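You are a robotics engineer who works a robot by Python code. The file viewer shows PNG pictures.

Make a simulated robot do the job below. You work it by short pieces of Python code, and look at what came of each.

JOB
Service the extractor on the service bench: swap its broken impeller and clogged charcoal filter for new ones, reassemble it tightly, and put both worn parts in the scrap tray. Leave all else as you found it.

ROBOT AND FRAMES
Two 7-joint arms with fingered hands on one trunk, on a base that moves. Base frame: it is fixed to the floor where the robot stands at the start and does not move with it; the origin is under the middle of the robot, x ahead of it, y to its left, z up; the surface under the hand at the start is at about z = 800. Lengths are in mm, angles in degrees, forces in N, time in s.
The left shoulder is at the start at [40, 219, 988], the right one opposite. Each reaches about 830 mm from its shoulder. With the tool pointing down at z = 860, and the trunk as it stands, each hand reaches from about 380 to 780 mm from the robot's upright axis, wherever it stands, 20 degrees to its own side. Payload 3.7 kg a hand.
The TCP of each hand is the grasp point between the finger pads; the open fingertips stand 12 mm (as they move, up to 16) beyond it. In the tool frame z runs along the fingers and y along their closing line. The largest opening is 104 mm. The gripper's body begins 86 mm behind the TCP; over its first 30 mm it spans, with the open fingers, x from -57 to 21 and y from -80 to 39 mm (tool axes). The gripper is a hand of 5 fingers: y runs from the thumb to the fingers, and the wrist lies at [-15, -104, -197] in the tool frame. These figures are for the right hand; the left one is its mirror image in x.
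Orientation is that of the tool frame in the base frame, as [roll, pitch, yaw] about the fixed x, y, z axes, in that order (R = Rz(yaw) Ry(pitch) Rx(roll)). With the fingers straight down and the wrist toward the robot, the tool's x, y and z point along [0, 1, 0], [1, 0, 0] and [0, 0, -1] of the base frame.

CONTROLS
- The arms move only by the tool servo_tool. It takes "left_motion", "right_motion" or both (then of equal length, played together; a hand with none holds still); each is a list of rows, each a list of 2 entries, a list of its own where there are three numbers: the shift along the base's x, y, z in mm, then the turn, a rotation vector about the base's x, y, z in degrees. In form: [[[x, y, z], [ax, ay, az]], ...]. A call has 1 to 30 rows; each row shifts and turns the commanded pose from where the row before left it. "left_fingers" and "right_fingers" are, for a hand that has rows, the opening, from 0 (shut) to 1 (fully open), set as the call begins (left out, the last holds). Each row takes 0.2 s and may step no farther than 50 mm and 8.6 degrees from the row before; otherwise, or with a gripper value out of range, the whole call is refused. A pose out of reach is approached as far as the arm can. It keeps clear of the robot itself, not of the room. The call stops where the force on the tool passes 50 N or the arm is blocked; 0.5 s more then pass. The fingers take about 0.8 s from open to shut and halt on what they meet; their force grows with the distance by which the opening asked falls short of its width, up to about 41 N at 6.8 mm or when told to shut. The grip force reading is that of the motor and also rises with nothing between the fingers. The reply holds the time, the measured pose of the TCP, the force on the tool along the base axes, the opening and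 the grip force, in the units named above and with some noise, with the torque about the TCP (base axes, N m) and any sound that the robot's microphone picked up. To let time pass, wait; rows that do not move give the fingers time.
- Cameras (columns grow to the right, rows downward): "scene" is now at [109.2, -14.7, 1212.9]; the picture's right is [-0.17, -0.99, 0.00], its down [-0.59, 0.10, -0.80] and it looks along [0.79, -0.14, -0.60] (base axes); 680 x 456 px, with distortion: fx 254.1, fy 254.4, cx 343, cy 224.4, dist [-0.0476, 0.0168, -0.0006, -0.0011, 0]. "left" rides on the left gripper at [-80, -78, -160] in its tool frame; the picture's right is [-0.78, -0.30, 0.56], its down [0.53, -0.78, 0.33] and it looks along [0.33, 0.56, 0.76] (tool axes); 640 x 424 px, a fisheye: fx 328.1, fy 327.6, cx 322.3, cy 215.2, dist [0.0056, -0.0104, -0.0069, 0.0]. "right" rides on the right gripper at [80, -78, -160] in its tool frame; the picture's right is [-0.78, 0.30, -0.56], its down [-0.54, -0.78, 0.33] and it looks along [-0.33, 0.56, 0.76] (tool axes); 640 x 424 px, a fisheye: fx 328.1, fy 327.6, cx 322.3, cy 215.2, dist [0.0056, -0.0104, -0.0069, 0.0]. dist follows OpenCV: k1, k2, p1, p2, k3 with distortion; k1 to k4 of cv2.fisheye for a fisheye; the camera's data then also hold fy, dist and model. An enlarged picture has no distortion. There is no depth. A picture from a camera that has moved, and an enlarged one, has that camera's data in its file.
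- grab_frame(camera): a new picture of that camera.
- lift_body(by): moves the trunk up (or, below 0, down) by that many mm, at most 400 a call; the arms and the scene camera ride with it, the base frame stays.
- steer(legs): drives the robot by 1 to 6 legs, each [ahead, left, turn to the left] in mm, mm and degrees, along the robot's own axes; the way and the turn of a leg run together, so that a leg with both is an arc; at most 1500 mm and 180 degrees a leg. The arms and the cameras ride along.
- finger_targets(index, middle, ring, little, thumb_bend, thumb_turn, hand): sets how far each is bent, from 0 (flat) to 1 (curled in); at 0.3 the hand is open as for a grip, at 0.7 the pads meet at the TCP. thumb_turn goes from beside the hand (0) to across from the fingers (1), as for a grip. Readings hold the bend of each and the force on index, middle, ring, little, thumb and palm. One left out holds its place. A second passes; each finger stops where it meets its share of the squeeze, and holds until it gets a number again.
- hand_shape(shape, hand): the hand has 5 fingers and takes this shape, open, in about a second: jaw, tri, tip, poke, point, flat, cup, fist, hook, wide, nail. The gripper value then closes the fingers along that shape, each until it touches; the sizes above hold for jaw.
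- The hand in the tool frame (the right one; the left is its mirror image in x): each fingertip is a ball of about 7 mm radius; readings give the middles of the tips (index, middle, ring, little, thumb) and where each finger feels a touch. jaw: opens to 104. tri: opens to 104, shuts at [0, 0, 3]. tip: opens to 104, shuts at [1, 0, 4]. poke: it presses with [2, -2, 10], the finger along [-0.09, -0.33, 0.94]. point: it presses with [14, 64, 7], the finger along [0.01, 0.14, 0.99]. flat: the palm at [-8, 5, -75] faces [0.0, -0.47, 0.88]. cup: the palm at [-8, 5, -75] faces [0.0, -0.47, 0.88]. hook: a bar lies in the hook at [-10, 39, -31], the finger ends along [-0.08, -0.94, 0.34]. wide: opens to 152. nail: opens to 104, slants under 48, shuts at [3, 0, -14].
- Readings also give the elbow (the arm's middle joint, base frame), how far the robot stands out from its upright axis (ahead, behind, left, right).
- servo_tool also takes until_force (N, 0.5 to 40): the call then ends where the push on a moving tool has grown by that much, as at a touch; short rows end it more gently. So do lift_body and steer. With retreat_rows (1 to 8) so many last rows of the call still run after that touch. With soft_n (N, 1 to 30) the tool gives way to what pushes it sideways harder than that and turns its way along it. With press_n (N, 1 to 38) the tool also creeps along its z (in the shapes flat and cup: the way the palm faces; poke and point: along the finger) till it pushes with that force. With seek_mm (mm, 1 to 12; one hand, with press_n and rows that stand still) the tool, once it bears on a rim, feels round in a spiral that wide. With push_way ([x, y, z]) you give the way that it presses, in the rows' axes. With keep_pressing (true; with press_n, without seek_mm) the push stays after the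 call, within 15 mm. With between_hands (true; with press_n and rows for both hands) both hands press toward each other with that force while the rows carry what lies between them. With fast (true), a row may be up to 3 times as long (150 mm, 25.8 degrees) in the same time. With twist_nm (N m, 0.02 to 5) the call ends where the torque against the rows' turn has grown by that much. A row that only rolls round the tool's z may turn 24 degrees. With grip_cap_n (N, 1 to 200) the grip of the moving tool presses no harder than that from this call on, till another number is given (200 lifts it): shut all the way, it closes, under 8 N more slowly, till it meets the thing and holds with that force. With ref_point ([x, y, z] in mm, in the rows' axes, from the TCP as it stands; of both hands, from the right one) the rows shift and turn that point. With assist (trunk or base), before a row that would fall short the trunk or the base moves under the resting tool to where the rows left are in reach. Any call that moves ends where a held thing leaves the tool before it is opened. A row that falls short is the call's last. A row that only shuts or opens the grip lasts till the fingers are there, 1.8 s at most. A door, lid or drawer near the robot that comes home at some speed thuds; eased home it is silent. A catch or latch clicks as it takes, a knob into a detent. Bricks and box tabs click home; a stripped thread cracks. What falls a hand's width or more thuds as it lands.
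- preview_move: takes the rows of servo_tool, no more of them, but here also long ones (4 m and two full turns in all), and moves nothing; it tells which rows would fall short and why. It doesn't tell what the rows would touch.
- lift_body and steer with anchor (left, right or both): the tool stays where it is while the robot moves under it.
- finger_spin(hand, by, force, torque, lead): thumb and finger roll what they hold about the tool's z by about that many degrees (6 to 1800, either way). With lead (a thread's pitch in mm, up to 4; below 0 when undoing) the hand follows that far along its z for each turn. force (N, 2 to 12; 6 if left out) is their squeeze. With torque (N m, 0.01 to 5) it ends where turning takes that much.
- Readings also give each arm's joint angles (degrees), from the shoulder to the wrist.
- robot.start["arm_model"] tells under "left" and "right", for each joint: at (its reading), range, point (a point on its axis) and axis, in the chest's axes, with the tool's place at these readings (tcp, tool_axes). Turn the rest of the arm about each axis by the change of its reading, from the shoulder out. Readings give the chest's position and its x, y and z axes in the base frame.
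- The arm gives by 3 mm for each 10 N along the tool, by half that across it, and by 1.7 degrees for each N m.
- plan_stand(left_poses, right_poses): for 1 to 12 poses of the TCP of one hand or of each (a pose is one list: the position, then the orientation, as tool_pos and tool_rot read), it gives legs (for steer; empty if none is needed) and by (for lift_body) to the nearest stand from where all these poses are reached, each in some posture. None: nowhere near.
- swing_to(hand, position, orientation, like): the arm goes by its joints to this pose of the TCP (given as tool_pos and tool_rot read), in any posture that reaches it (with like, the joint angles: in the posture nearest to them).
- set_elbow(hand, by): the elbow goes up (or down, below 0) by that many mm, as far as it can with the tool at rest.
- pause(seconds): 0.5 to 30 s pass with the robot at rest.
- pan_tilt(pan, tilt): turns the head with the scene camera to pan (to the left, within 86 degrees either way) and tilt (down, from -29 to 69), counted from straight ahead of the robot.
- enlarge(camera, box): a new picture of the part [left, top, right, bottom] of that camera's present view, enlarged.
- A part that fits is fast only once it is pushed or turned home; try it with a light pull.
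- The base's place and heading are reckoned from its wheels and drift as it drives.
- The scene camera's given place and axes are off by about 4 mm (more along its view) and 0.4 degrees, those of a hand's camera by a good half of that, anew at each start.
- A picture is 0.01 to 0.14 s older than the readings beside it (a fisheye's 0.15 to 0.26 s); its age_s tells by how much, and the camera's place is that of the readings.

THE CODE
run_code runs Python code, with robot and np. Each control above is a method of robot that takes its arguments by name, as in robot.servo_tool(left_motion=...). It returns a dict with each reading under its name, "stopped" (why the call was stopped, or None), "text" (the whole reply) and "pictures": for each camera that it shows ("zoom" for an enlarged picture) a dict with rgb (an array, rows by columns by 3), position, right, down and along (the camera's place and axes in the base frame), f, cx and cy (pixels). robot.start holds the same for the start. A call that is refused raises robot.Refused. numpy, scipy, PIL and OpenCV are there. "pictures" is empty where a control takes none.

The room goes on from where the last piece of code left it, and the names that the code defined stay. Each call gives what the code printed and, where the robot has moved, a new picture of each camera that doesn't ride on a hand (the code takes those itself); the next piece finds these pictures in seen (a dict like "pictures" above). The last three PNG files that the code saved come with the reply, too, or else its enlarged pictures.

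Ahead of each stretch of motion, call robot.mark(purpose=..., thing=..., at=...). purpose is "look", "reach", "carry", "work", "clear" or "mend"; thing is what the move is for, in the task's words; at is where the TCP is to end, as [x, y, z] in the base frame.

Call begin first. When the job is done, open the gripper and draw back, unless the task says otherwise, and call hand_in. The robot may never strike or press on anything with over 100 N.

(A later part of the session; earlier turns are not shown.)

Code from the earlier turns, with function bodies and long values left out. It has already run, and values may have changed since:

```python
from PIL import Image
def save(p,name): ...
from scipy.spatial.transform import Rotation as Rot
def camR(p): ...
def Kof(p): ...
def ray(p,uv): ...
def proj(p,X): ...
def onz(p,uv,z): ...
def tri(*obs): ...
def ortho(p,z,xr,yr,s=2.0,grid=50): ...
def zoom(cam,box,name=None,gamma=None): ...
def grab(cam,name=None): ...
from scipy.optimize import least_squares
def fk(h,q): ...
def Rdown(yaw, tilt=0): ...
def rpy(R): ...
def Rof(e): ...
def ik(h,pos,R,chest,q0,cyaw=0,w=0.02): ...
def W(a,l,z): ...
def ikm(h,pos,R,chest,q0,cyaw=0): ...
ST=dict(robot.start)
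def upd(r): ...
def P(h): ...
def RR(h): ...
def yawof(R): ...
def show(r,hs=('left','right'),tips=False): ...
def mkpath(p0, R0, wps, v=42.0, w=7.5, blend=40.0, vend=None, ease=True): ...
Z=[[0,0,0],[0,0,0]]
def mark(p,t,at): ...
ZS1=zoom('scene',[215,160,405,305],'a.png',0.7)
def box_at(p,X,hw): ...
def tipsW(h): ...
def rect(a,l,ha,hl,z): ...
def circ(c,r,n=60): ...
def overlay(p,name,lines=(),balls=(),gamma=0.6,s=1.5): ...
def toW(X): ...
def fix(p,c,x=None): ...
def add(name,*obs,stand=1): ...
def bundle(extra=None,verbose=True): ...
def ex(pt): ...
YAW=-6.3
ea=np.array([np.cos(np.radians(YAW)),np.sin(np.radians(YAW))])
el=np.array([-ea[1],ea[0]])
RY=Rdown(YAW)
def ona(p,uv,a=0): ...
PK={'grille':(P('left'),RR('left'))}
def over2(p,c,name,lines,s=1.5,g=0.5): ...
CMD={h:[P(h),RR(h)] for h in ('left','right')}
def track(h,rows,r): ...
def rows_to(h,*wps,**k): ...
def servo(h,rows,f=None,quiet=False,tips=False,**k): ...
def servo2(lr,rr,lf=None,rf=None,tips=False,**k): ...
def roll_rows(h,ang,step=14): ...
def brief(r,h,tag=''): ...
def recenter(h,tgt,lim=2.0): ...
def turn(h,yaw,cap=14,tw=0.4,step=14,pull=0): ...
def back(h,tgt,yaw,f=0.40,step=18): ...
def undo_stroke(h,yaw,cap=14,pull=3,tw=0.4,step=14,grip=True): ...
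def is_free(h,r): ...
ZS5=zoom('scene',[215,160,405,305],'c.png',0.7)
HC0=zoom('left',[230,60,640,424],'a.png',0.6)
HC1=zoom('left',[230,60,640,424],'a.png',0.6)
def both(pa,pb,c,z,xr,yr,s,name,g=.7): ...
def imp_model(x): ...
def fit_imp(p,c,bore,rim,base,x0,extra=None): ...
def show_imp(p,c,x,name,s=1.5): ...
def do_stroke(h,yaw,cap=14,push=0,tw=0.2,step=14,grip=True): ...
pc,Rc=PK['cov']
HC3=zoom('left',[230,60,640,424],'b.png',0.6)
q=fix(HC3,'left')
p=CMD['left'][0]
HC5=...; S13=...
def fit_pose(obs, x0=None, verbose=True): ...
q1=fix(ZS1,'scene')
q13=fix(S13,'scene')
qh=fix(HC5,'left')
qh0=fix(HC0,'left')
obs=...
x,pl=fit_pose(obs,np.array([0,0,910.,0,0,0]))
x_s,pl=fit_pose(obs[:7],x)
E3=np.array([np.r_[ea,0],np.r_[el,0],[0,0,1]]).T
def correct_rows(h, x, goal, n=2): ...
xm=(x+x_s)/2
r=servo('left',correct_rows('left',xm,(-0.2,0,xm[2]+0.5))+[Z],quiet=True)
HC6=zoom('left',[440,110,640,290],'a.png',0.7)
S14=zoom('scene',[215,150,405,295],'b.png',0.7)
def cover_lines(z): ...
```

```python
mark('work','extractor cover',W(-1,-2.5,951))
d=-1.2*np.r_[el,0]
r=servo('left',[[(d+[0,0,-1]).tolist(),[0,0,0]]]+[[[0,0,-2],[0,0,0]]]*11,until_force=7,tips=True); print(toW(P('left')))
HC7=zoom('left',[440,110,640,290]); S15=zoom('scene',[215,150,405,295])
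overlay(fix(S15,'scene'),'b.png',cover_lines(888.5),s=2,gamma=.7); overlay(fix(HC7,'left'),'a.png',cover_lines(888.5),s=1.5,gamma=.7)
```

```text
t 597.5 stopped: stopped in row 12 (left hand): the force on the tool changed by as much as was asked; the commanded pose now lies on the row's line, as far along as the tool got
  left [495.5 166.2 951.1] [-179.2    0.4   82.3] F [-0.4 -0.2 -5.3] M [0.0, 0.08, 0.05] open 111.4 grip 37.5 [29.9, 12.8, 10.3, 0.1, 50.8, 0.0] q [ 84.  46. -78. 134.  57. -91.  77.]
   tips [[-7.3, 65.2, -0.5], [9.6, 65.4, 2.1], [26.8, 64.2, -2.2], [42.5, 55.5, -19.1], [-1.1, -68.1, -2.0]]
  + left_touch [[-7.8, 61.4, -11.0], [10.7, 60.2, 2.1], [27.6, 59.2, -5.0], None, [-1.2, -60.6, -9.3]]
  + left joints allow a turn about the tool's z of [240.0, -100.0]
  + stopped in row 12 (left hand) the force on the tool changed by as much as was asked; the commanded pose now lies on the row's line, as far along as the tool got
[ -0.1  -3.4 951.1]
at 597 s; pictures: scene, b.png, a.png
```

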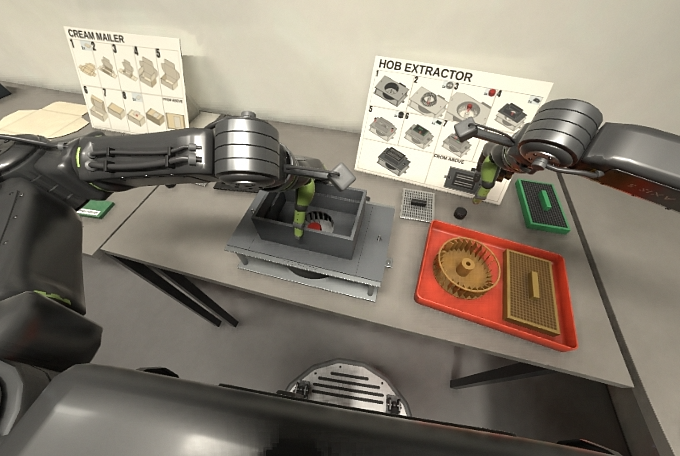

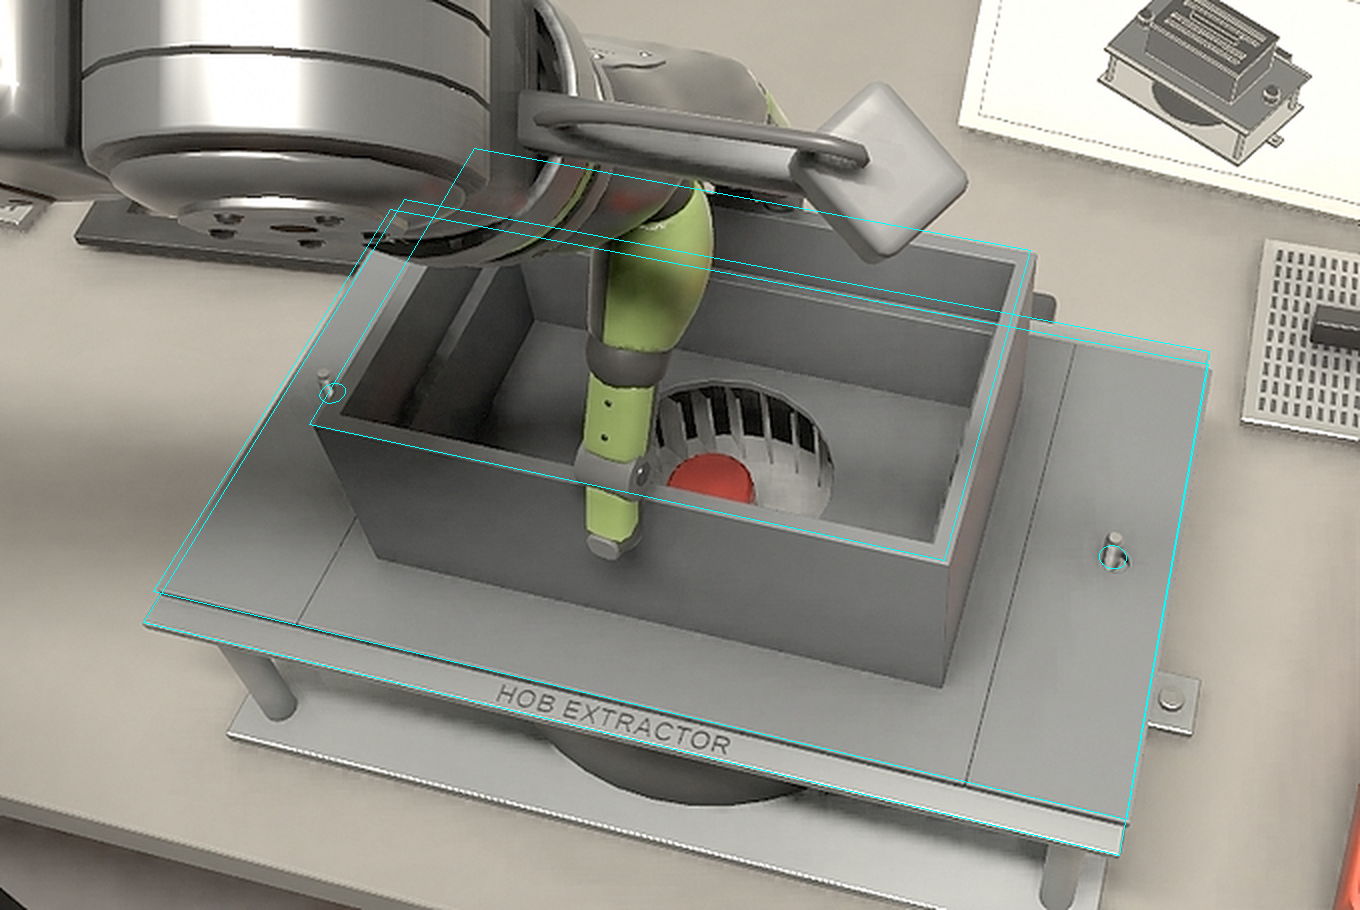

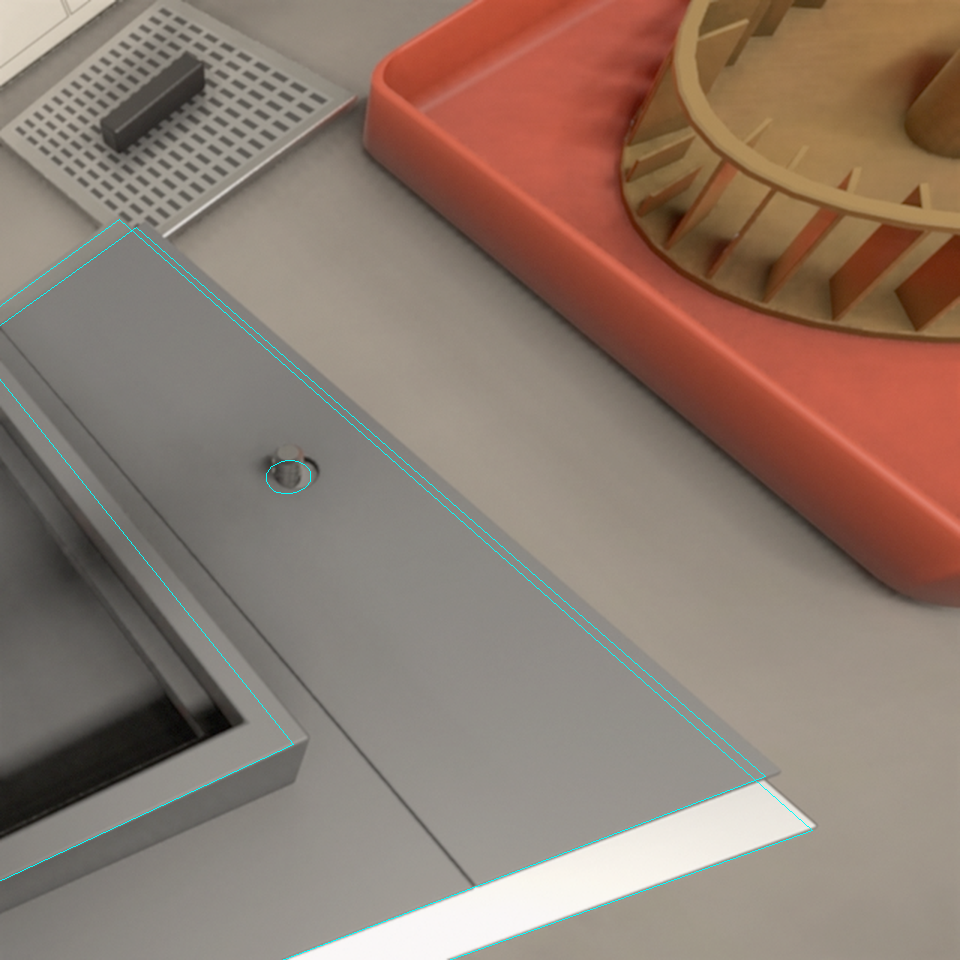

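```python
r=servo('left',[[[0,0,-1.5],[0,0,0]],[[0,0,-1.2],[0,0,0]],Z],quiet=True); brief(r,'left','seat')
mark('clear','extractor cover',W(0,0,1000))
r=servo('left',[Z,Z],f=1.0,quiet=True)
pkL,RkL=PK['kL']; pkR,RkR=PK['kR']; RkL=Rdown(yawof(RkL)); RkR=Rdown(yawof(RkR))
mark('reach','cover knobs',pkL)
lr=rows_to('left',(CMD['left'][0]+[0,0,55],RY,25),(W(55,330,985),None,60),(pkL+[0,0,90],RkL))
rr=[Z]*5+rows_to('right',(pkR+[0,0,85],RkR,30),(pkR+[0,0,28],RkR))
r=servo2(lr,rr,rf=0.46)
r=upd(robot.hand_shape(shape='tip',hand='left'))
r=servo('left',rows_to('left',(pkL+[0,0,28],RkL),v=20),f=0.46)
for h,pk,n in (('left',pkL,'a.png'),('right',pkR,'b.png')):
    T=tipsW(h); g=grab(h); z=zoom(h,box_at(g,pk+[0,0,10],80)); globals()['KP'+h]=z
    overlay(fix(z,h),n,[circ(np.r_[pk[:2],819.5],13),circ(np.r_[pk[:2],801.5],14)],[(T[i],7) for i in (0,4)])
S16=zoom('scene',[215,150,405,295]); overlay(fix(S16,'scene'),'c.png',cover_lines(888.5),s=1.6,gamma=.7)
```

```text
seat t 598.1 [ -0.4  -3.6 950.9] yaw -1.5 F [0.6 1.4 1.5] Mz 0.08 op 111.4 ff [29.7, 12.6, 10.3, 0.0, 51.8, 0.1] tips [-7.3 65.2 -0.5] [ -1.1 -68.1  -2. ] touch [[-7.9, 60.9, -11.4], [10.0, 59.7, 2.1], [26.5, 59.7, -4.8], [-0.2, -62.0, -8.9]]  
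t 604.6 stopped: None
  left [644.8 642.  903.4] [-179.9   -0.2  108.5] F [ 0.9 -0.2  0.6] M [-0.02, 0.01, -0.01] open 152.0 grip 0.0 [0.1, 0.0, 0.0, 0.1, 0.1, 0.0] q [ 76.  70. -73.  64.  76. -55.  14.]
  right [ 643.7 -182.6  843.5] [-179.9   -0.1   79.7] F [ 0.3  0.5 -0.7] M [0.01, -0.03, 0.0] open 48.0 grip 0.1 [0.0, 0.0, 0.0, 0.0, 0.0, 0.0] q [  82.   50.  -95.  102. -133.   66. -106.]
  + left joints allow a turn about the tool's z of [40.0, -90.0]
  + right joints allow a turn about the tool's z of [140.0, -40.0]
t 607.4 stopped: None
  left [644.1 638.4 841.5] [-179.9   -0.2  108.5] F [ 0.5  0.  -0.2] M [-0.01, -0.01, -0.02] open 45.4 grip 0.2 [0.1, 0.0, 0.0, 0.0, 0.0, 0.0] q [ 68.  69. -74.  62.  76. -46.  15.]
  + left joints allow a turn about the tool's z of [40.0, -90.0]
at 607 s; pictures: scene, a.png, b.png, c.png
```

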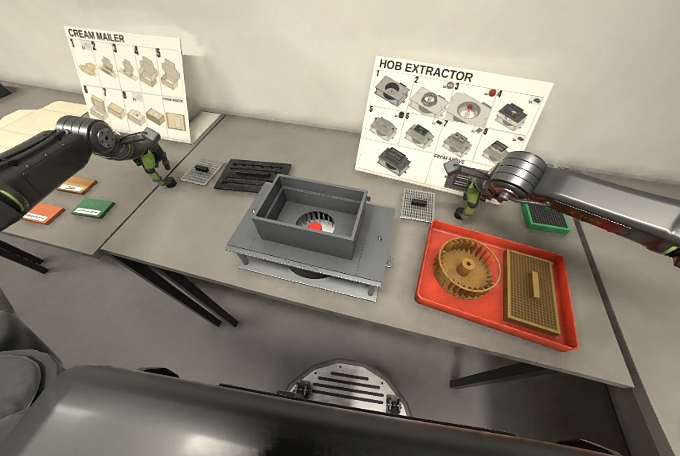

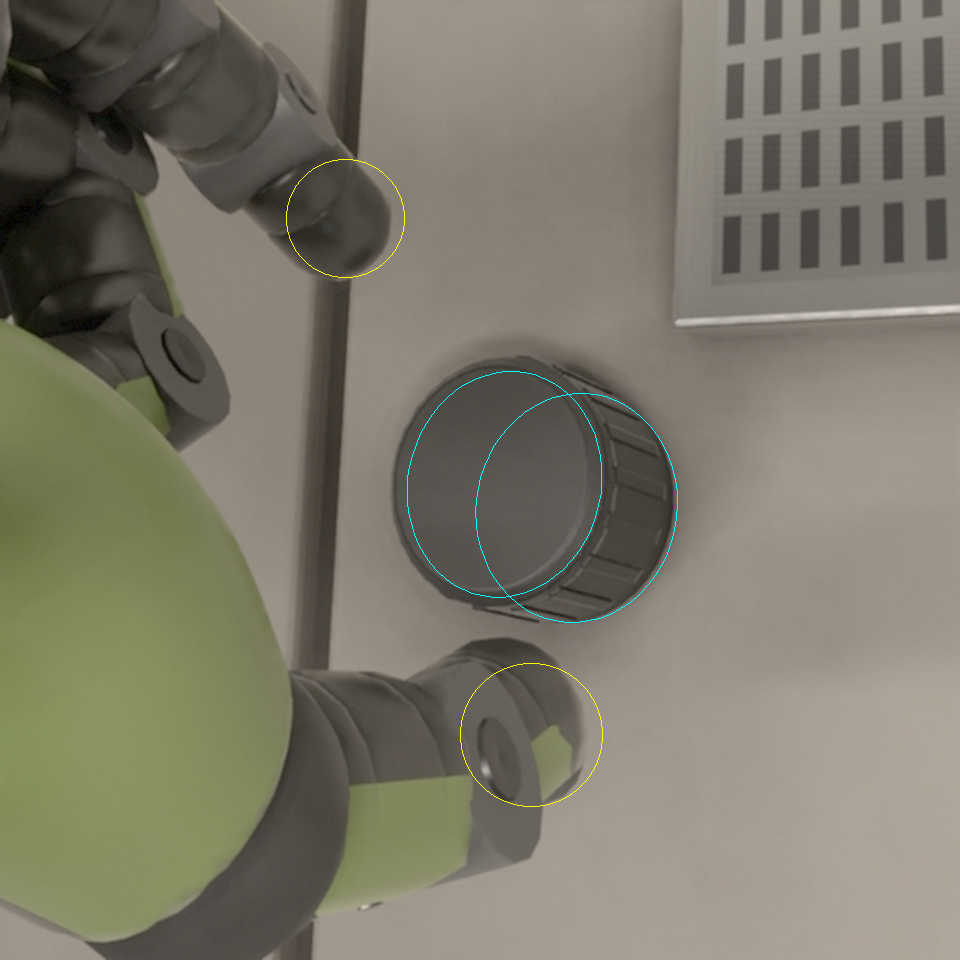

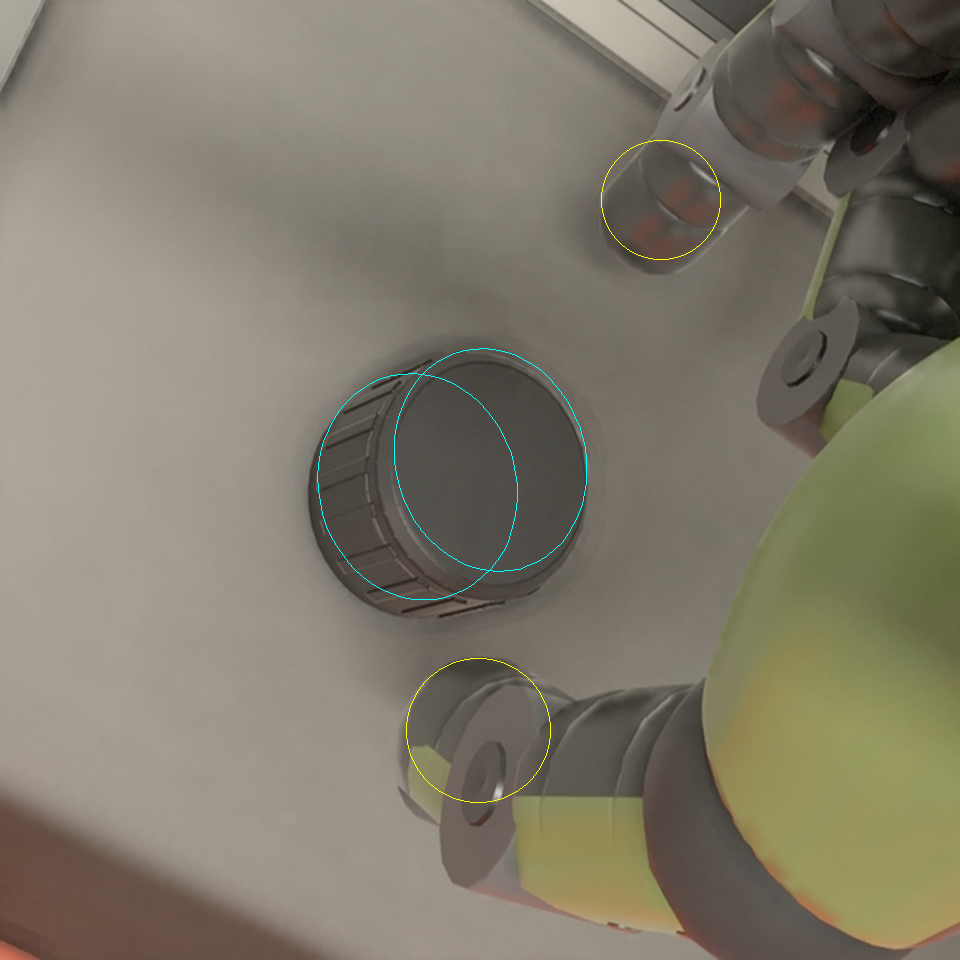

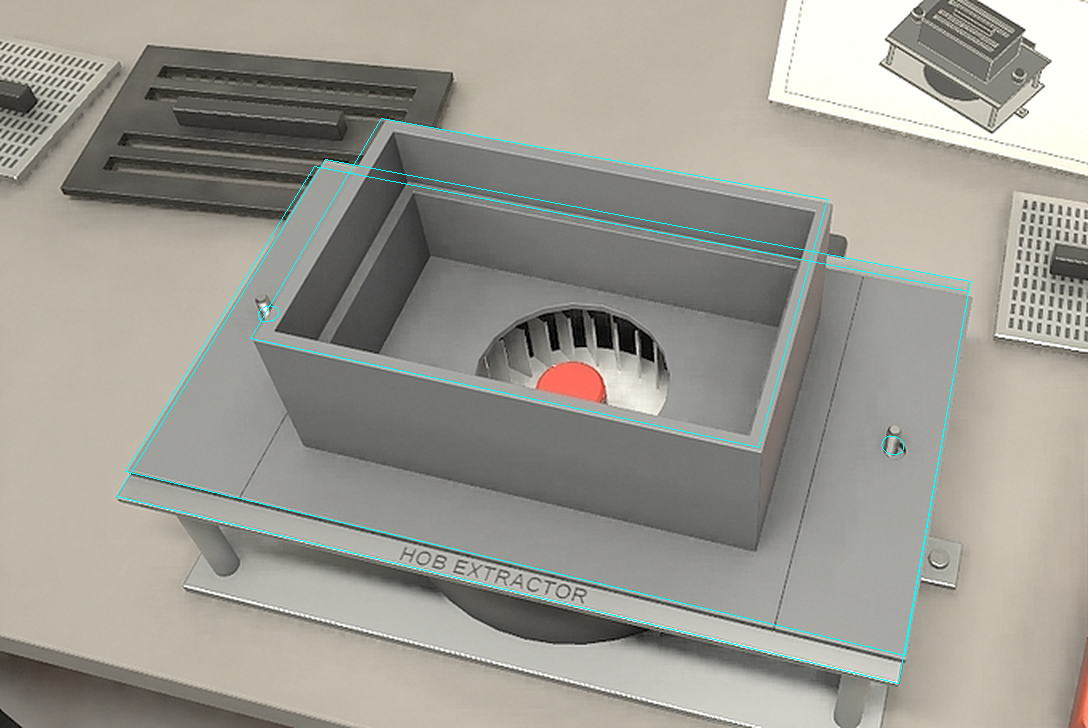

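```python
cL=onz(fix(KPleft,'left'),(496/1.5,478/1.5),819.5); cR=onz(fix(KPright,'right'),(484/1.5,474/1.5),819.5); print(cL,cR,pkL,pkR)
cL=(cL+pkL)/2; cR=(2*cR+pkR)/3
r=servo2(rows_to('left',([cL[0],cL[1],816],RkL),v=9),rows_to('right',([cR[0],cR[1],816],RkR),v=9))
mark('work','cover knobs',P('left'))
r=servo2([Z]*4,[Z]*4,lf=0,rf=0,grip_cap_n=12); brief(r,'left'); brief(r,'right')
KG={'left':zoom('left',[260,190,420,350]),'right':zoom('right',[220,190,380,350])}
gz={h:P(h)[2] for h in ('left','right')}
if min(r['left_opening'],r['right_opening'])>16:
    mark('carry','cover knobs',W(0,140.5,907))
    Ri=Rdown(YAW+15)
    lr=rows_to('left',(CMD['left'][0]+[0,0,90],RkL,45),(W(10,200,960),Ri,45),(W(-0.3,140.5,945),Ri,12),(W(-0.3,140.5,921),Ri))
    rr=rows_to('right',(CMD['right'][0]+[0,0,90],RkR,45),(W(20,-190,960),Ri,45),(W(0.8,-140.8,945),Ri,12),(W(0.8,-140.8,921),Ri))
    r=servo2(lr,rr); brief(r,'left'); brief(r,'right')
    KH={'left':zoom('left',[260,190,420,350]),'right':zoom('right',[220,190,380,350])}
    for h,n,l in (('left','a.png',140.5),('right','b.png',-140.5)):
        zb=P(h)[2]-(gz[h]-801.5)
        overlay(fix(KH[h],h),n,[circ(W(0,l,zb+18),13),circ(W(0,l,zb),14.3),rect(0,-0.6,60.5,95.5,960.5),rect(0,-0.6,90,159.7,888.5)])
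    zoom('scene',[215,150,405,295],'c.png',0.7)
```

```text
[644.8 640.7 819.5] [ 643.2 -182.4  819.5] [644.3 640.1 815.6] [ 645.5 -183.2  815.1]
t 608.8 stopped: None
  left [646.  641.2 815.4] [-179.9    0.2  108.8] F [ 0.1 -0.1  0.3] M [0.02, -0.01, -0.02] open 46.8 grip 0.0 [0.1, 0.0, 0.0, 0.1, 0.1, 0.0] q [ 65.  67. -74.  59.  77. -43.  14.]
  right [ 641.4 -183.2  814.9] [-180.     0.    79.7] F [ 0.  -0.6 -0.1] M [0.01, 0.0, 0.02] open 48.0 grip 0.0 [0.0, 0.0, 0.1, 0.0, 0.0, 0.0] q [  79.   50.  -96.  100. -136.   63. -104.]
  + left joints allow a turn about the tool's z of [40.0, -90.0]
  + right joints allow a turn about the tool's z of [140.0, -40.0]
t 611.1 stopped: None
  left [645.3 641.3 815. ] [180.    0.1 108.8] F [-0.1  0.   0.4] M [0.01, 0.02, 0.02] open 24.8 grip 12.3 [10.8, 0.0, 0.0, 0.0, 10.7, 0.1] q [ 65.  67. -74.  59.  77. -43.  14.]
  right [ 641.3 -183.3  815. ] [-180.     0.    79.7] F [-0.5 -0.2 -0.2] M [-0.01, 0.02, 0.0] open 23.2 grip 12.2 [11.4, 0.1, 0.1, 0.0, 11.4, 0.0] q [  79.   50.  -96.  100. -136.   63. -104.]
  + left_mean force [0.03, 0.07, 0.0]
  + left_touch [[-0.5, 14.3, 4.9], None, None, None, [0.6, -14.1, 2.7]]
  + right_mean force [-0.09, 0.08, 0.15]
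  + right_touch [[0.5, 11.6, 4.8], None, None, None, [0.7, -15.8, 2.0]]
  + left joints allow a turn about the tool's z of [40.0, -90.0]
  + right joints allow a turn about the tool's z of [140.0, -40.0]
 t 611.1 [ 96.7 485.3 815. ] yaw 25.1 F [0.  0.1 0. ] Mz 0.02 op 24.8 ff [10.8, 0.0, 0.0, 0.0, 10.7, 0.1] tips [-0.8 17.5  4.1] [  0.2 -19.7   3.4] touch [[-0.5, 14.3, 4.9], [0.6, -14.1, 2.7]]  
 t 611.1 [ 183.2 -334.8  815. ] yaw -4.0 F [-0.1  0.1  0.1] Mz 0.0 op 23.2 ff [11.4, 0.1, 0.1, 0.0, 11.4, 0.0] tips [ 1.8 15.7  3.6] [  0.1 -21.    2.8] touch [[0.5, 11.6, 4.8], [0.7, -15.8, 2.0]]  
t 614.6 stopped: None
  left [511.  309.3 920.4] [179.9  -0.2  98.6] F [0.7 0.  0.2] M [0.0, -0.01, 0.0] open 24.9 grip 12.4 [10.8, 0.0, 0.1, 0.0, 10.8, 0.0] q [ 73.  69. -74. 134.  50. -83.  73.]
  right [480.6  30.3 921.3] [-179.9    0.    98.9] F [ 0.1  0.  -0.3] M [0.02, 0.01, 0.0] open 23.5 grip 11.9 [11.6, 0.1, 0.0, 0.0, 11.5, 0.0] q [  91.   27.  -94.  129. -128.   90.  -86.]
  + left_touch [[-0.5, 15.0, 4.4], None, None, None, [-0.9, -13.7, 3.5]]
  + right_touch [[0.5, 11.6, 3.6], None, None, None, [1.5, -16.0, 2.0]]
  + left joints allow a turn about the tool's z of [230.0, -100.0]
  + right joints allow a turn about the tool's z of [300.0, -60.0]
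 t 614.6 [ -0.4 140.5 920.4] yaw 14.9 F [0.7 0.  0.2] Mz 0.0 op 24.9 ff [10.8, 0.0, 0.1, 0.0, 10.8, 0.0] tips [-0.8 17.5  4.1] [ -0.8 -19.3   2.3] touch [[-0.5, 15.0, 4.4], [-0.9, -13.7, 3.5]]  
 t 614.6 [   0.  -140.1  921.3] yaw 15.2 F [ 0.1  0.  -0.3] Mz 0.0 op 23.5 ff [11.6, 0.1, 0.0, 0.0, 11.5, 0.0] tips [ 0.7 16.7  4.6] [  0.4 -20.5   3.1] touch [[0.5, 11.6, 3.6], [1.5, -16.0, 2.0]]
at 615 s; pictures: scene, a.png, b.png, c.png
```

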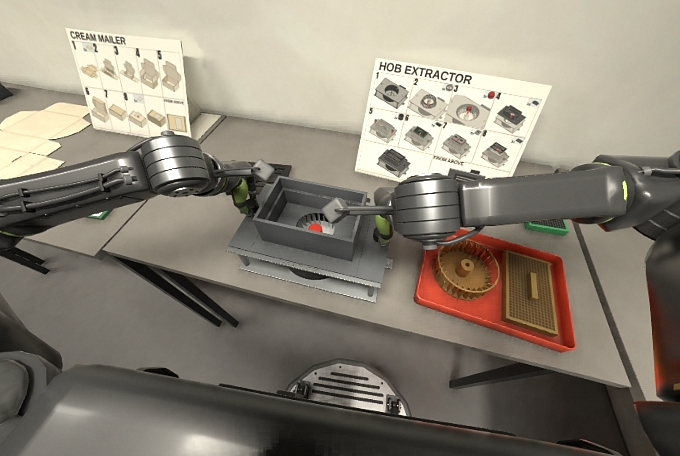

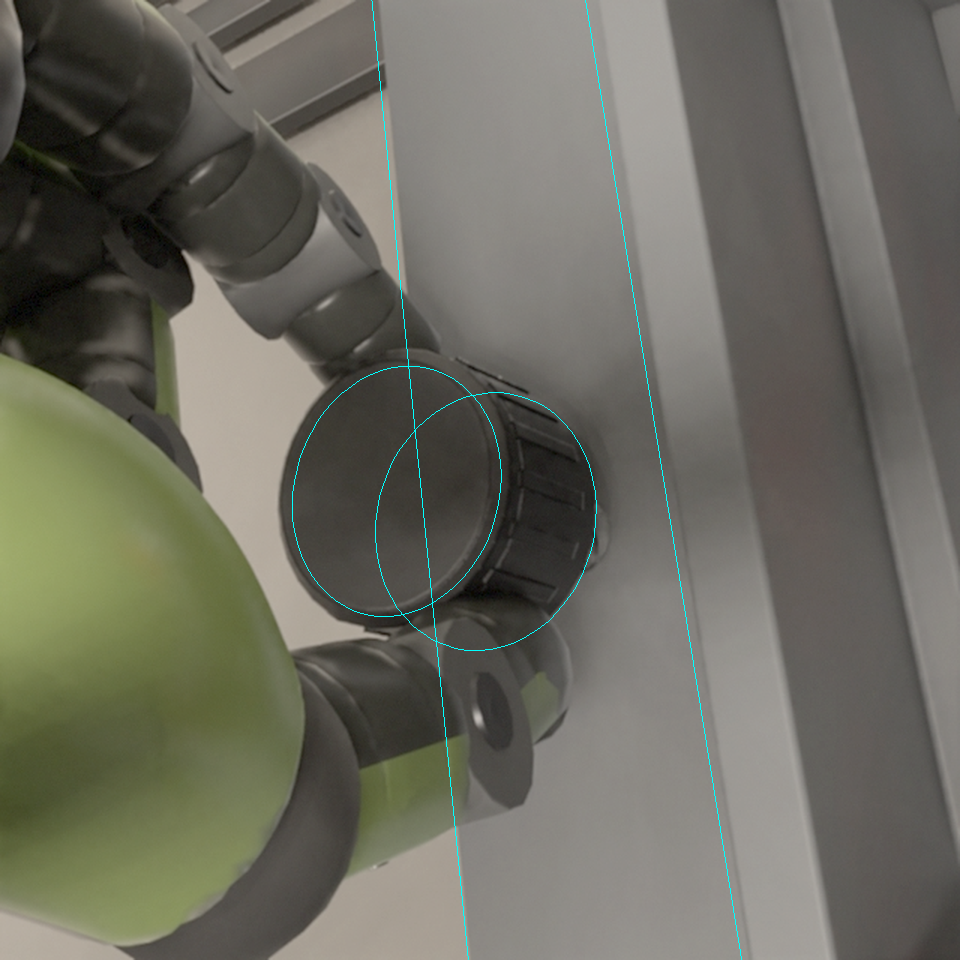

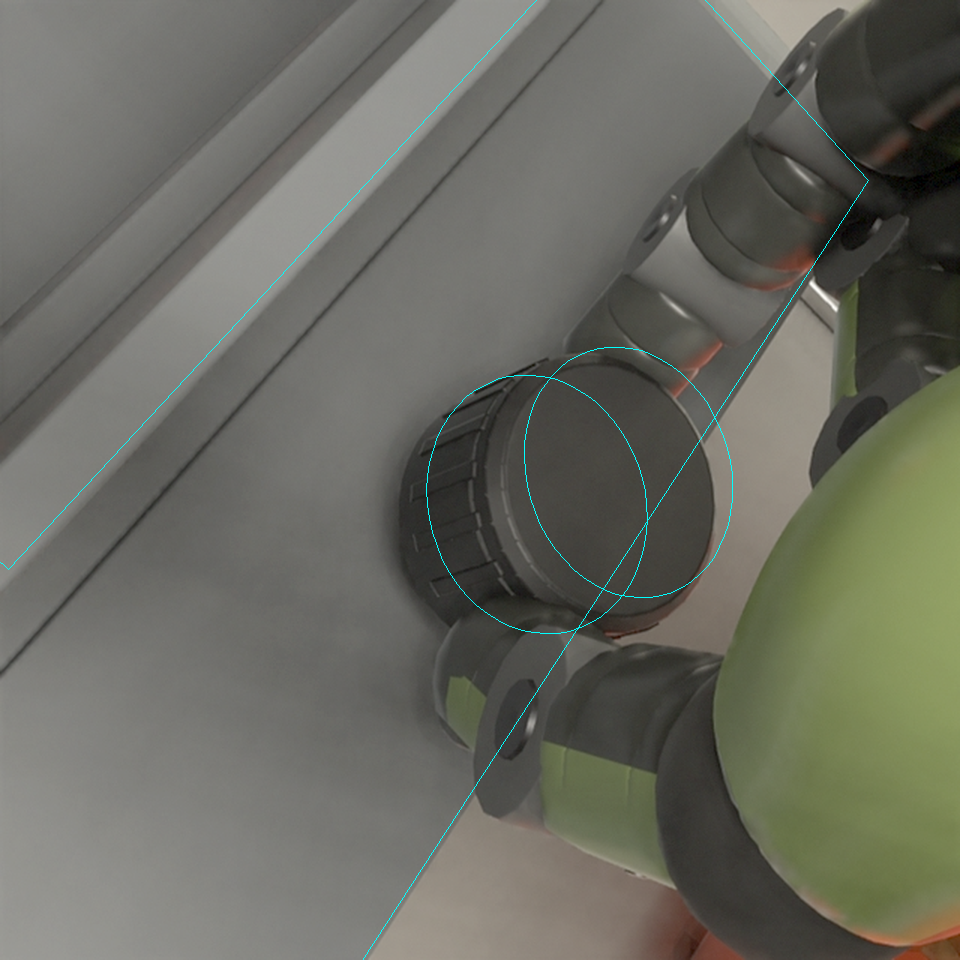

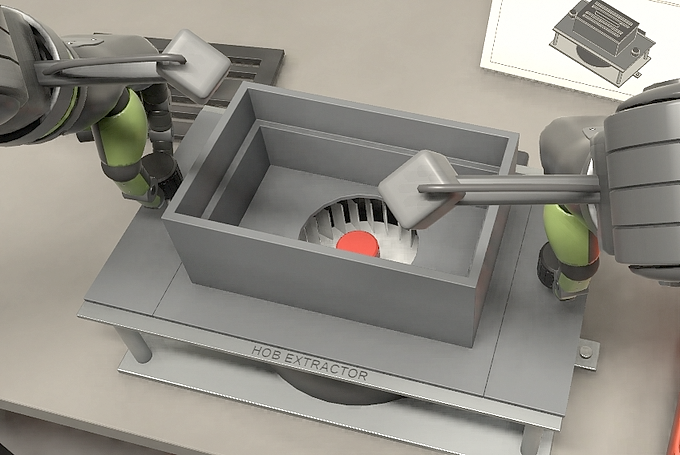

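```python
res={}
for h,uv,l in (('right',(606/1.5,487/1.5),-140.5),('left',(394/1.5,486/1.5),140.2)):
    zb=P(h)[2]-(gz[h]-801.5); c=onz(fix(KH[h],h),uv,zb+18); print(h,toW(c))
    t=np.array([x for x in ST[h+'_touch'] if x]); ct=RR(h)@np.r_[t.mean(0)[:2],0]+P(h); print('  by touch',toW(ct))
    c=(2*c+ct)/3; d=W(0,l,0)-np.r_[c[:2],0]; print('  d',d)
    mark('work',h+' cover knob',W(0,l,906))
    r=servo(h,[[(d+[0,0,-2]).tolist(),[0,0,0]]]+[[[0,0,-2],[0,0,0]]]*9,until_force=3,quiet=True); brief(r,h,'down')
KJ={'left':zoom('left',[260,190,420,350],'a.png',0.6),'right':zoom('right',[220,190,380,350],'b.png',0.6)}
```

```text
right [  -3.7 -139.2  925.8]
  by touch [  -2.4 -139.7  921.3]
  d [ 3.1 -1.5  0. ]
down t 616.7 [   3.2 -140.7  908.3] yaw 15.2 F [-0.5  2.4  0.3] Mz 0.01 op 22.0 ff [11.8, 0.0, 0.0, 0.0, 11.2, 0.0] tips [ 0.7 16.7  4.6] [  0.4 -20.5   3.1] touch [[-0.3, 11.8, 4.0], [1.8, -16.4, 3.5]] stopped in row 8 (right hand): the force on the tool changed by as much as was asked; the commanded pose now lies on the row's line, as far along as the tool got 
left [  0.2 140.3 924.9]
  by touch [  0.1 140.3 920.4]
  d [-0.2 -0.1  0. ]
down t 619.1 [ -0.5 141.5 907.3] yaw 14.8 F [-0.1 -0.7  1.9] Mz 0.0 op 24.9 ff [11.5, 0.0, 0.0, 0.0, 11.7, 0.0] tips [-0.7 18.   3. ] [ -0.8 -19.3   2.3] touch [[-0.8, 13.8, 3.7], [-1.5, -13.7, 2.0]] stopped in row 10 (left hand): the force on the tool changed by as much as was asked; the commanded pose now lies on the row's line, as far along as the tool got
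at 619 s; pictures: scene, a.png, b.png
```

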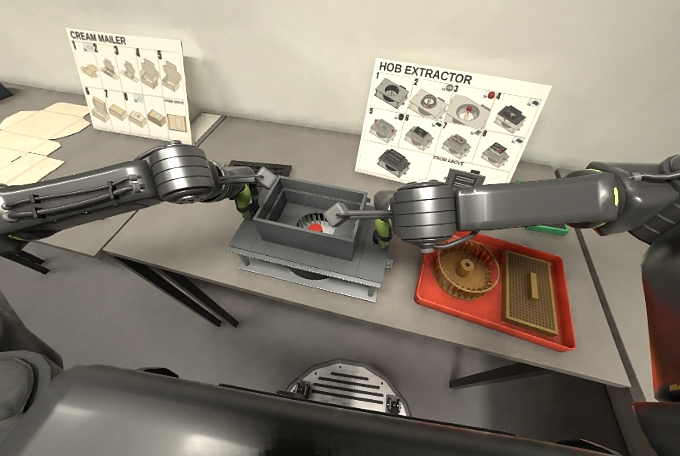

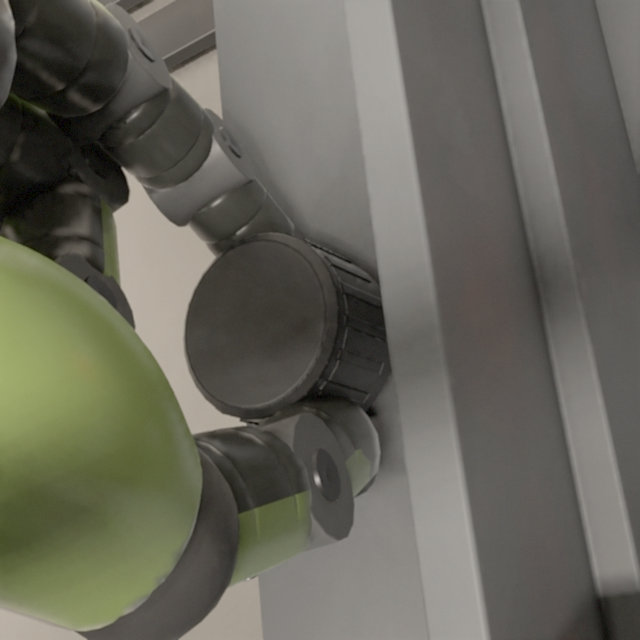

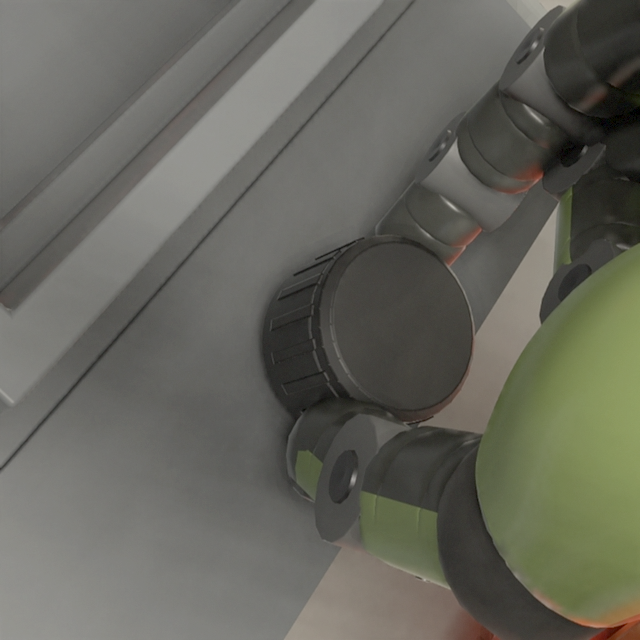

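```python
def pair(lr,rr,f,**k):
    assert len(lr)==len(rr)
    r=upd(robot.servo_tool(left_motion=lr,right_motion=rr,left_fingers=f,right_fingers=f,**k)); track('left',lr,r); track('right',rr,r); return r
def rolln(h,yaw,n):
    ang=yaw+YAW-yawof(CMD[h][1]); ax=-CMD[h][1][:,2]; return [[[0,0,0],(ax*ang/n).tolist()] for _ in range(n)]
KC_={'left':(-0.4,140.6),'right':(0.9,-140.8)}
def back2(z,yaw=36):
    return pair(*[recenter(h,W(*KC_[h],z),5)+rolln(h,yaw,4) for h in ('left','right')],0.40)
def turn2(push=0,grip=True,cap=14,n=4,tw=0.18):
    pre=([Z,Z,Z] if grip else [])+([[[0,0,-push],[0,0,0]]] if push else [])
    return pair(*[pre+rolln(h,-35,n) for h in ('left','right')],0.0,grip_cap_n=cap,twist_nm=tw)
mark('work','cover knobs',W(0,140.5,903))
r=turn2(push=2,grip=False); brief(r,'left','1'); brief(r,'right','1')
nK=0.7; zk=907.5
for i in range(2):
    if r['stopped']: break
    r=back2(zk)
    if r['stopped']: break
    r=turn2(push=2.5); nK+=1; brief(r,'left','t'); brief(r,'right','t')
if not r['stopped']:
    for h in ('left','right'):
        r=servo(h,[[[0,0,2],[0,0,0]]]*4,until_force=5,quiet=True); brief(r,h,'pull')
zoom('left',[260,190,420,350],'a.png',0.6); zoom('right',[220,190,380,350],'b.png',0.6);
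```

```text
1 t 620.6 [ -0.5 141.9 907.2] yaw -34.7 F [ 1.6 -0.7  3.2] Mz 0.03 op 23.4 ff [13.9, 0.1, 0.0, 0.1, 13.1, 0.0] tips [-1.2 18.5  3.6] [ -0.7 -17.8   2.1] touch [[-1.5, 15.2, 4.1], [0.2, -13.4, 3.2]]  
1 t 620.6 [   3.2 -140.6  907. ] yaw -34.8 F [-0.8  1.1  2.3] Mz 0.04 op 23.5 ff [13.6, 0.1, 0.1, 0.0, 14.4, 0.0] tips [-0.5 15.   3.9] [ -3.4 -22.6   1.7] touch [[-0.6, 10.9, 2.7], [-1.8, -16.2, 2.4]]  
t t 626.1 [ -0.4 141.5 906.1] yaw -35.0 F [1.7 0.3 2.8] Mz 0.01 op 23.8 ff [13.9, 0.0, 0.0, 0.0, 13.2, 0.0] tips [-0.3 18.5  4.5] [ -0.8 -19.6   3. ] touch [[-0.2, 14.8, 4.6], [-0.9, -13.7, 2.9]]  
t t 626.1 [   0.5 -140.7  906.9] yaw -34.9 F [-2.2  0.2  2.9] Mz 0.04 op 22.7 ff [13.0, 0.1, 0.0, 0.0, 14.8, 0.1] tips [-0.7 17.9  3.9] [ -0.7 -19.2   3. ] touch [[0.2, 13.7, 4.1], [-0.7, -14.3, 2.9]]  
t t 630.9 [ -0.1 140.  904.1] yaw -35.0 F [2.  0.4 2.2] Mz 0.03 op 23.2 ff [14.4, 0.1, 0.1, 0.0, 13.5, 0.0] tips [ 0.4 18.7  4.2] [  1.4 -19.    2.4] touch [[-0.3, 14.0, 5.0], [2.3, -13.8, 1.9]]  
t t 630.9 [   0.9 -140.   906.8] yaw -34.7 F [-1.4 -0.2  3.4] Mz 0.02 op 23.8 ff [12.3, 0.0, 0.0, 0.0, 13.8, 0.1] tips [ 1.3 18.2  2.5] [ -1.9 -19.6   2.7] touch [[1.7, 14.2, 2.8], [-1.9, -14.0, 3.0]]  
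pull t 632.1 [ -0.6 140.8 905. ] yaw -35.0 F [ 2.9 -0.6  0.4] Mz -0.01 op 22.4 ff [14.9, 0.0, 0.1, 0.1, 12.6, 0.1] tips [ 0.2 19.2  4.6] [  1.4 -19.    2.4] touch [[-0.7, 14.5, 4.1], [0.5, -13.2, 1.5]] stopped in row 4 (left hand): the force on the tool changed by as much as was asked; the commanded pose now lies on the row's line, as far along as the tool got 
pull t 633.4 [  -0.9 -142.1  907.9] yaw -34.9 F [-1.9  0.6  0.5] Mz -0.01 op 22.5 ff [11.7, 0.1, 0.1, 0.0, 13.1, 0.1] tips [ 0.3 17.4  4.4] [  2.1 -18.4   3.5] touch [[1.0, 14.4, 3.6], [1.4, -14.4, 3.4]] stopped in row 4 (right hand): the force on the tool changed by as much as was asked; the commanded pose now lies on the row's line, as far along as the tool got
at 633 s; pictures: scene, a.png, b.png
```

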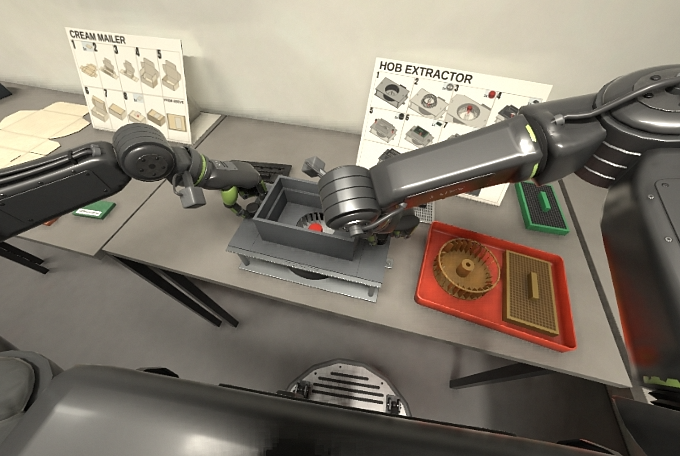

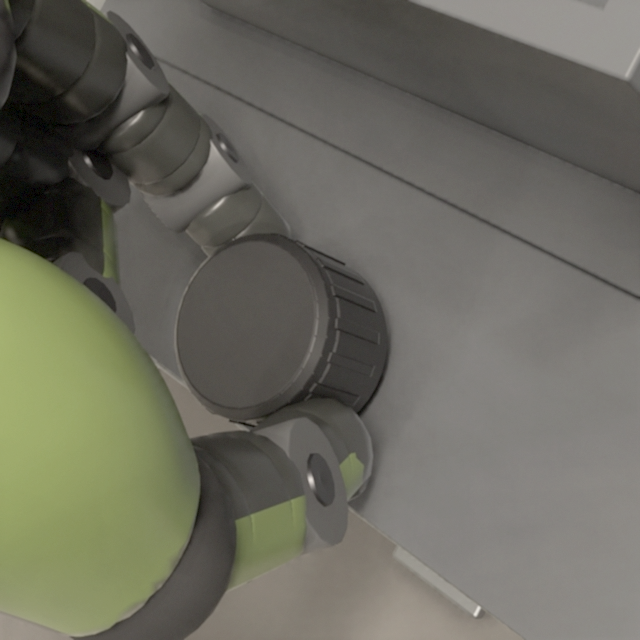

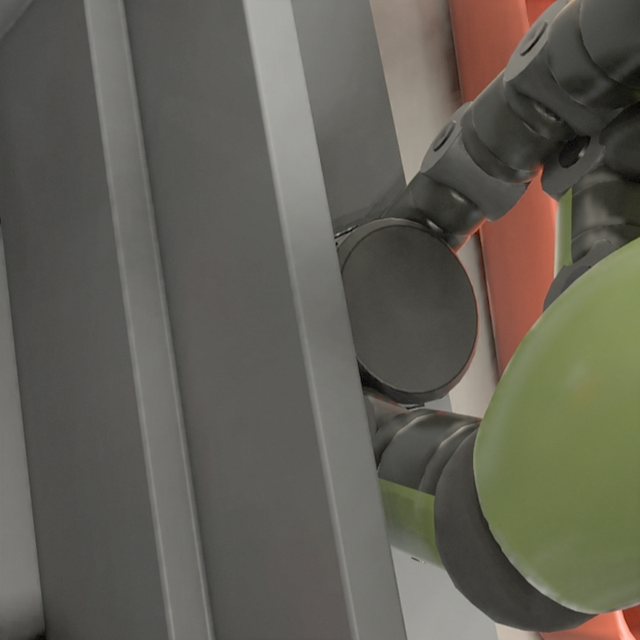

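```python
KC_={'left':(0.0,140.6),'right':(0.4,-140.8)}
zk=907.3
for i in range(23):
    r=back2(zk)
    if r['stopped']: print('back',r['stopped']); break
    late=nK>18
    r=turn2(cap=22 if late else 14,n=6 if late else 4); nK+=1
    print('%.1f'%nK,r['t'],*[(h[0],toW(P(h)).round(1).tolist(),round(yawof(RR(h))-YAW),r[h+'_contact_force'],r[h+'_moment'][2],r[h+'_opening']) for h in ('left','right')],r['stopped'] or '')
    if r['stopped'] or min(r['left_opening'],r['right_opening'])<14 or max(r['left_moment'][2],r['right_moment'][2])>0.15: break
    zk=max(903,zk-0.21)
brief(r,'left'); brief(r,'right')
zoom('left',[260,190,420,350],'a.png',0.6); zoom('right',[220,190,380,350],'b.png',0.6);
```

```text
3.7 637.8 ('l', [-0.7, 139.0, 907.5], -35, [1.9, -1.3, -0.1], 0.02, 20.8) ('r', [0.3, -141.9, 907.3], -35, [-3.4, -2.5, -0.6], 0.03, 21.8) 
4.7 643.3 ('l', [0.3, 140.6, 906.5], -35, [0.0, 1.1, 0.2], 0.05, 23.7) ('r', [0.8, -141.6, 905.5], -35, [2.3, -1.9, 0.1], 0.04, 21.0) 
5.7 648.6 ('l', [-0.4, 140.6, 906.8], -35, [-0.5, -0.8, 0.1], 0.01, 22.7) ('r', [1.0, -139.9, 906.0], -35, [1.0, 1.6, -0.3], -0.03, 22.4) 
6.7 653.7 ('l', [1.3, 140.1, 907.7], -35, [1.5, -2.2, 0.3], 0.03, 22.0) ('r', [0.2, -140.9, 906.3], -35, [1.7, 2.0, -0.1], 0.01, 24.1) 
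7.7 659.3 ('l', [-0.1, 141.4, 905.9], -35, [0.5, -0.4, 0.2], -0.01, 24.6) ('r', [0.8, -140.9, 906.3], -35, [1.8, 1.4, -0.2], 0.02, 23.4) 
8.7 665.3 ('l', [0.7, 140.7, 906.3], -35, [-0.2, -1.1, -0.1], 0.06, 24.9) ('r', [0.1, -141.2, 905.4], -35, [1.3, 1.3, 0.5], 0.05, 22.4) 
9.7 671.1 ('l', [-0.2, 140.6, 906.6], -35, [-0.1, -2.0, 0.7], 0.01, 23.7) ('r', [0.1, -141.1, 905.5], -35, [2.5, 1.8, -0.3], 0.03, 22.5) 
10.7 676.5 ('l', [0.5, 140.0, 905.4], -35, [1.5, -0.6, -0.1], 0.04, 23.1) ('r', [0.2, -141.2, 905.3], -35, [0.1, -1.5, -0.5], 0.02, 23.2) 
11.7 681.9 ('l', [1.5, 141.1, 905.3], -35, [2.7, 0.4, 0.3], 0.0, 21.3) ('r', [1.7, -140.0, 906.4], -35, [-0.7, -0.9, 0.2], 0.02, 20.2) 
12.7 686.8 ('l', [0.1, 140.2, 906.2], -35, [2.4, -0.7, 0.0], 0.01, 24.4) ('r', [0.2, -138.9, 904.6], -35, [-1.9, -1.1, 0.4], 0.05, 24.0) 
13.7 692.7 ('l', [-0.4, 138.9, 905.8], -35, [2.9, 1.6, -1.2], 0.01, 21.6) ('r', [0.7, -142.1, 906.2], -35, [-0.3, -2.5, 0.3], 0.04, 22.2) 
14.7 697.8 ('l', [-0.7, 141.6, 904.3], -35, [2.6, -1.0, 0.6], 0.02, 23.3) ('r', [1.0, -140.0, 906.1], -35, [0.8, -2.3, 1.5], -0.01, 22.2) 
15.7 702.9 ('l', [0.6, 139.8, 904.6], -35, [3.2, 0.3, -0.7], 0.03, 22.3) ('r', [-1.0, -141.3, 903.0], -35, [-1.7, -0.6, -0.3], 0.02, 23.2) 
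16.7 708.9 ('l', [-0.5, 141.2, 903.5], -35, [-0.2, -1.9, 0.3], 0.03, 23.5) ('r', [-1.0, -142.9, 904.7], -35, [-2.1, -2.9, -0.1], 0.0, 23.8) 
17.7 714.4 ('l', [1.1, 140.5, 905.8], -35, [2.5, -1.5, 0.0], 0.03, 20.9) ('r', [1.3, -140.8, 903.6], -35, [-0.5, -0.9, 0.3], 0.02, 23.4) 
18.7 719.9 ('l', [0.8, 140.5, 904.9], -35, [0.6, 0.5, 0.4], 0.03, 21.4) ('r', [0.6, -141.5, 904.5], -35, [3.6, -1.3, -0.3], 0.03, 22.7) 
19.7 725.8 ('l', [0.3, 140.6, 905.3], -35, [2.7, -0.4, -0.3], 0.02, 18.9) ('r', [0.4, -141.1, 904.2], -35, [-1.2, -2.1, 0.5], -0.04, 23.6) 
20.7 731.6 ('l', [0.6, 141.0, 903.6], -35, [3.9, 1.6, 0.3], 0.03, 22.0) ('r', [2.4, -139.8, 903.4], -35, [2.1, -0.7, 0.2], 0.05, 19.5) 
21.7 737.2 ('l', [1.1, 142.3, 902.6], -35, [7.1, 1.8, 0.7], 0.08, 19.9) ('r', [-0.2, -139.7, 902.8], -35, [1.3, -0.2, -0.5], 0.04, 22.1) 
22.7 743.4 ('l', [1.1, 143.0, 902.9], -2, [0.0, 4.3, 0.7], 0.12, 21.9) ('r', [0.4, -140.8, 903.4], -2, [-0.2, 0.7, 0.9], 0.12, 20.6) stopped in row 7 (left hand): the torque grew by the amount asked; the commanded pose is now the measured one
 t 743.4 [  1.1 143.  902.9] yaw -1.8 F [0.  4.3 0.7] Mz 0.12 op 21.9 ff [20.4, 0.1, 0.0, 0.0, 20.2, 0.1] tips [-2.7 17.6  3.9] [ -4.  -18.    3.3] touch [[-3.3, 13.9, 4.6], [-2.7, -15.1, 3.3]] stopped in row 7 (left hand): the torque grew by the amount asked; the commanded pose is now the measured one 
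 t 743.4 [   0.4 -140.8  903.4] yaw -1.9 F [-0.2  0.7  0.9] Mz 0.12 op 20.6 ff [21.0, 0.0, 0.0, 0.0, 21.7, 0.0] tips [ 0.6 17.7  4.3] [ -1.8 -18.7   3.2] touch [[1.5, 14.0, 4.3], [-1.1, -14.1, 3.0]] stopped in row 7 (left hand): the torque grew by the amount asked; the commanded pose is now the measured one
at 743 s; pictures: scene, a.png, b.png
```

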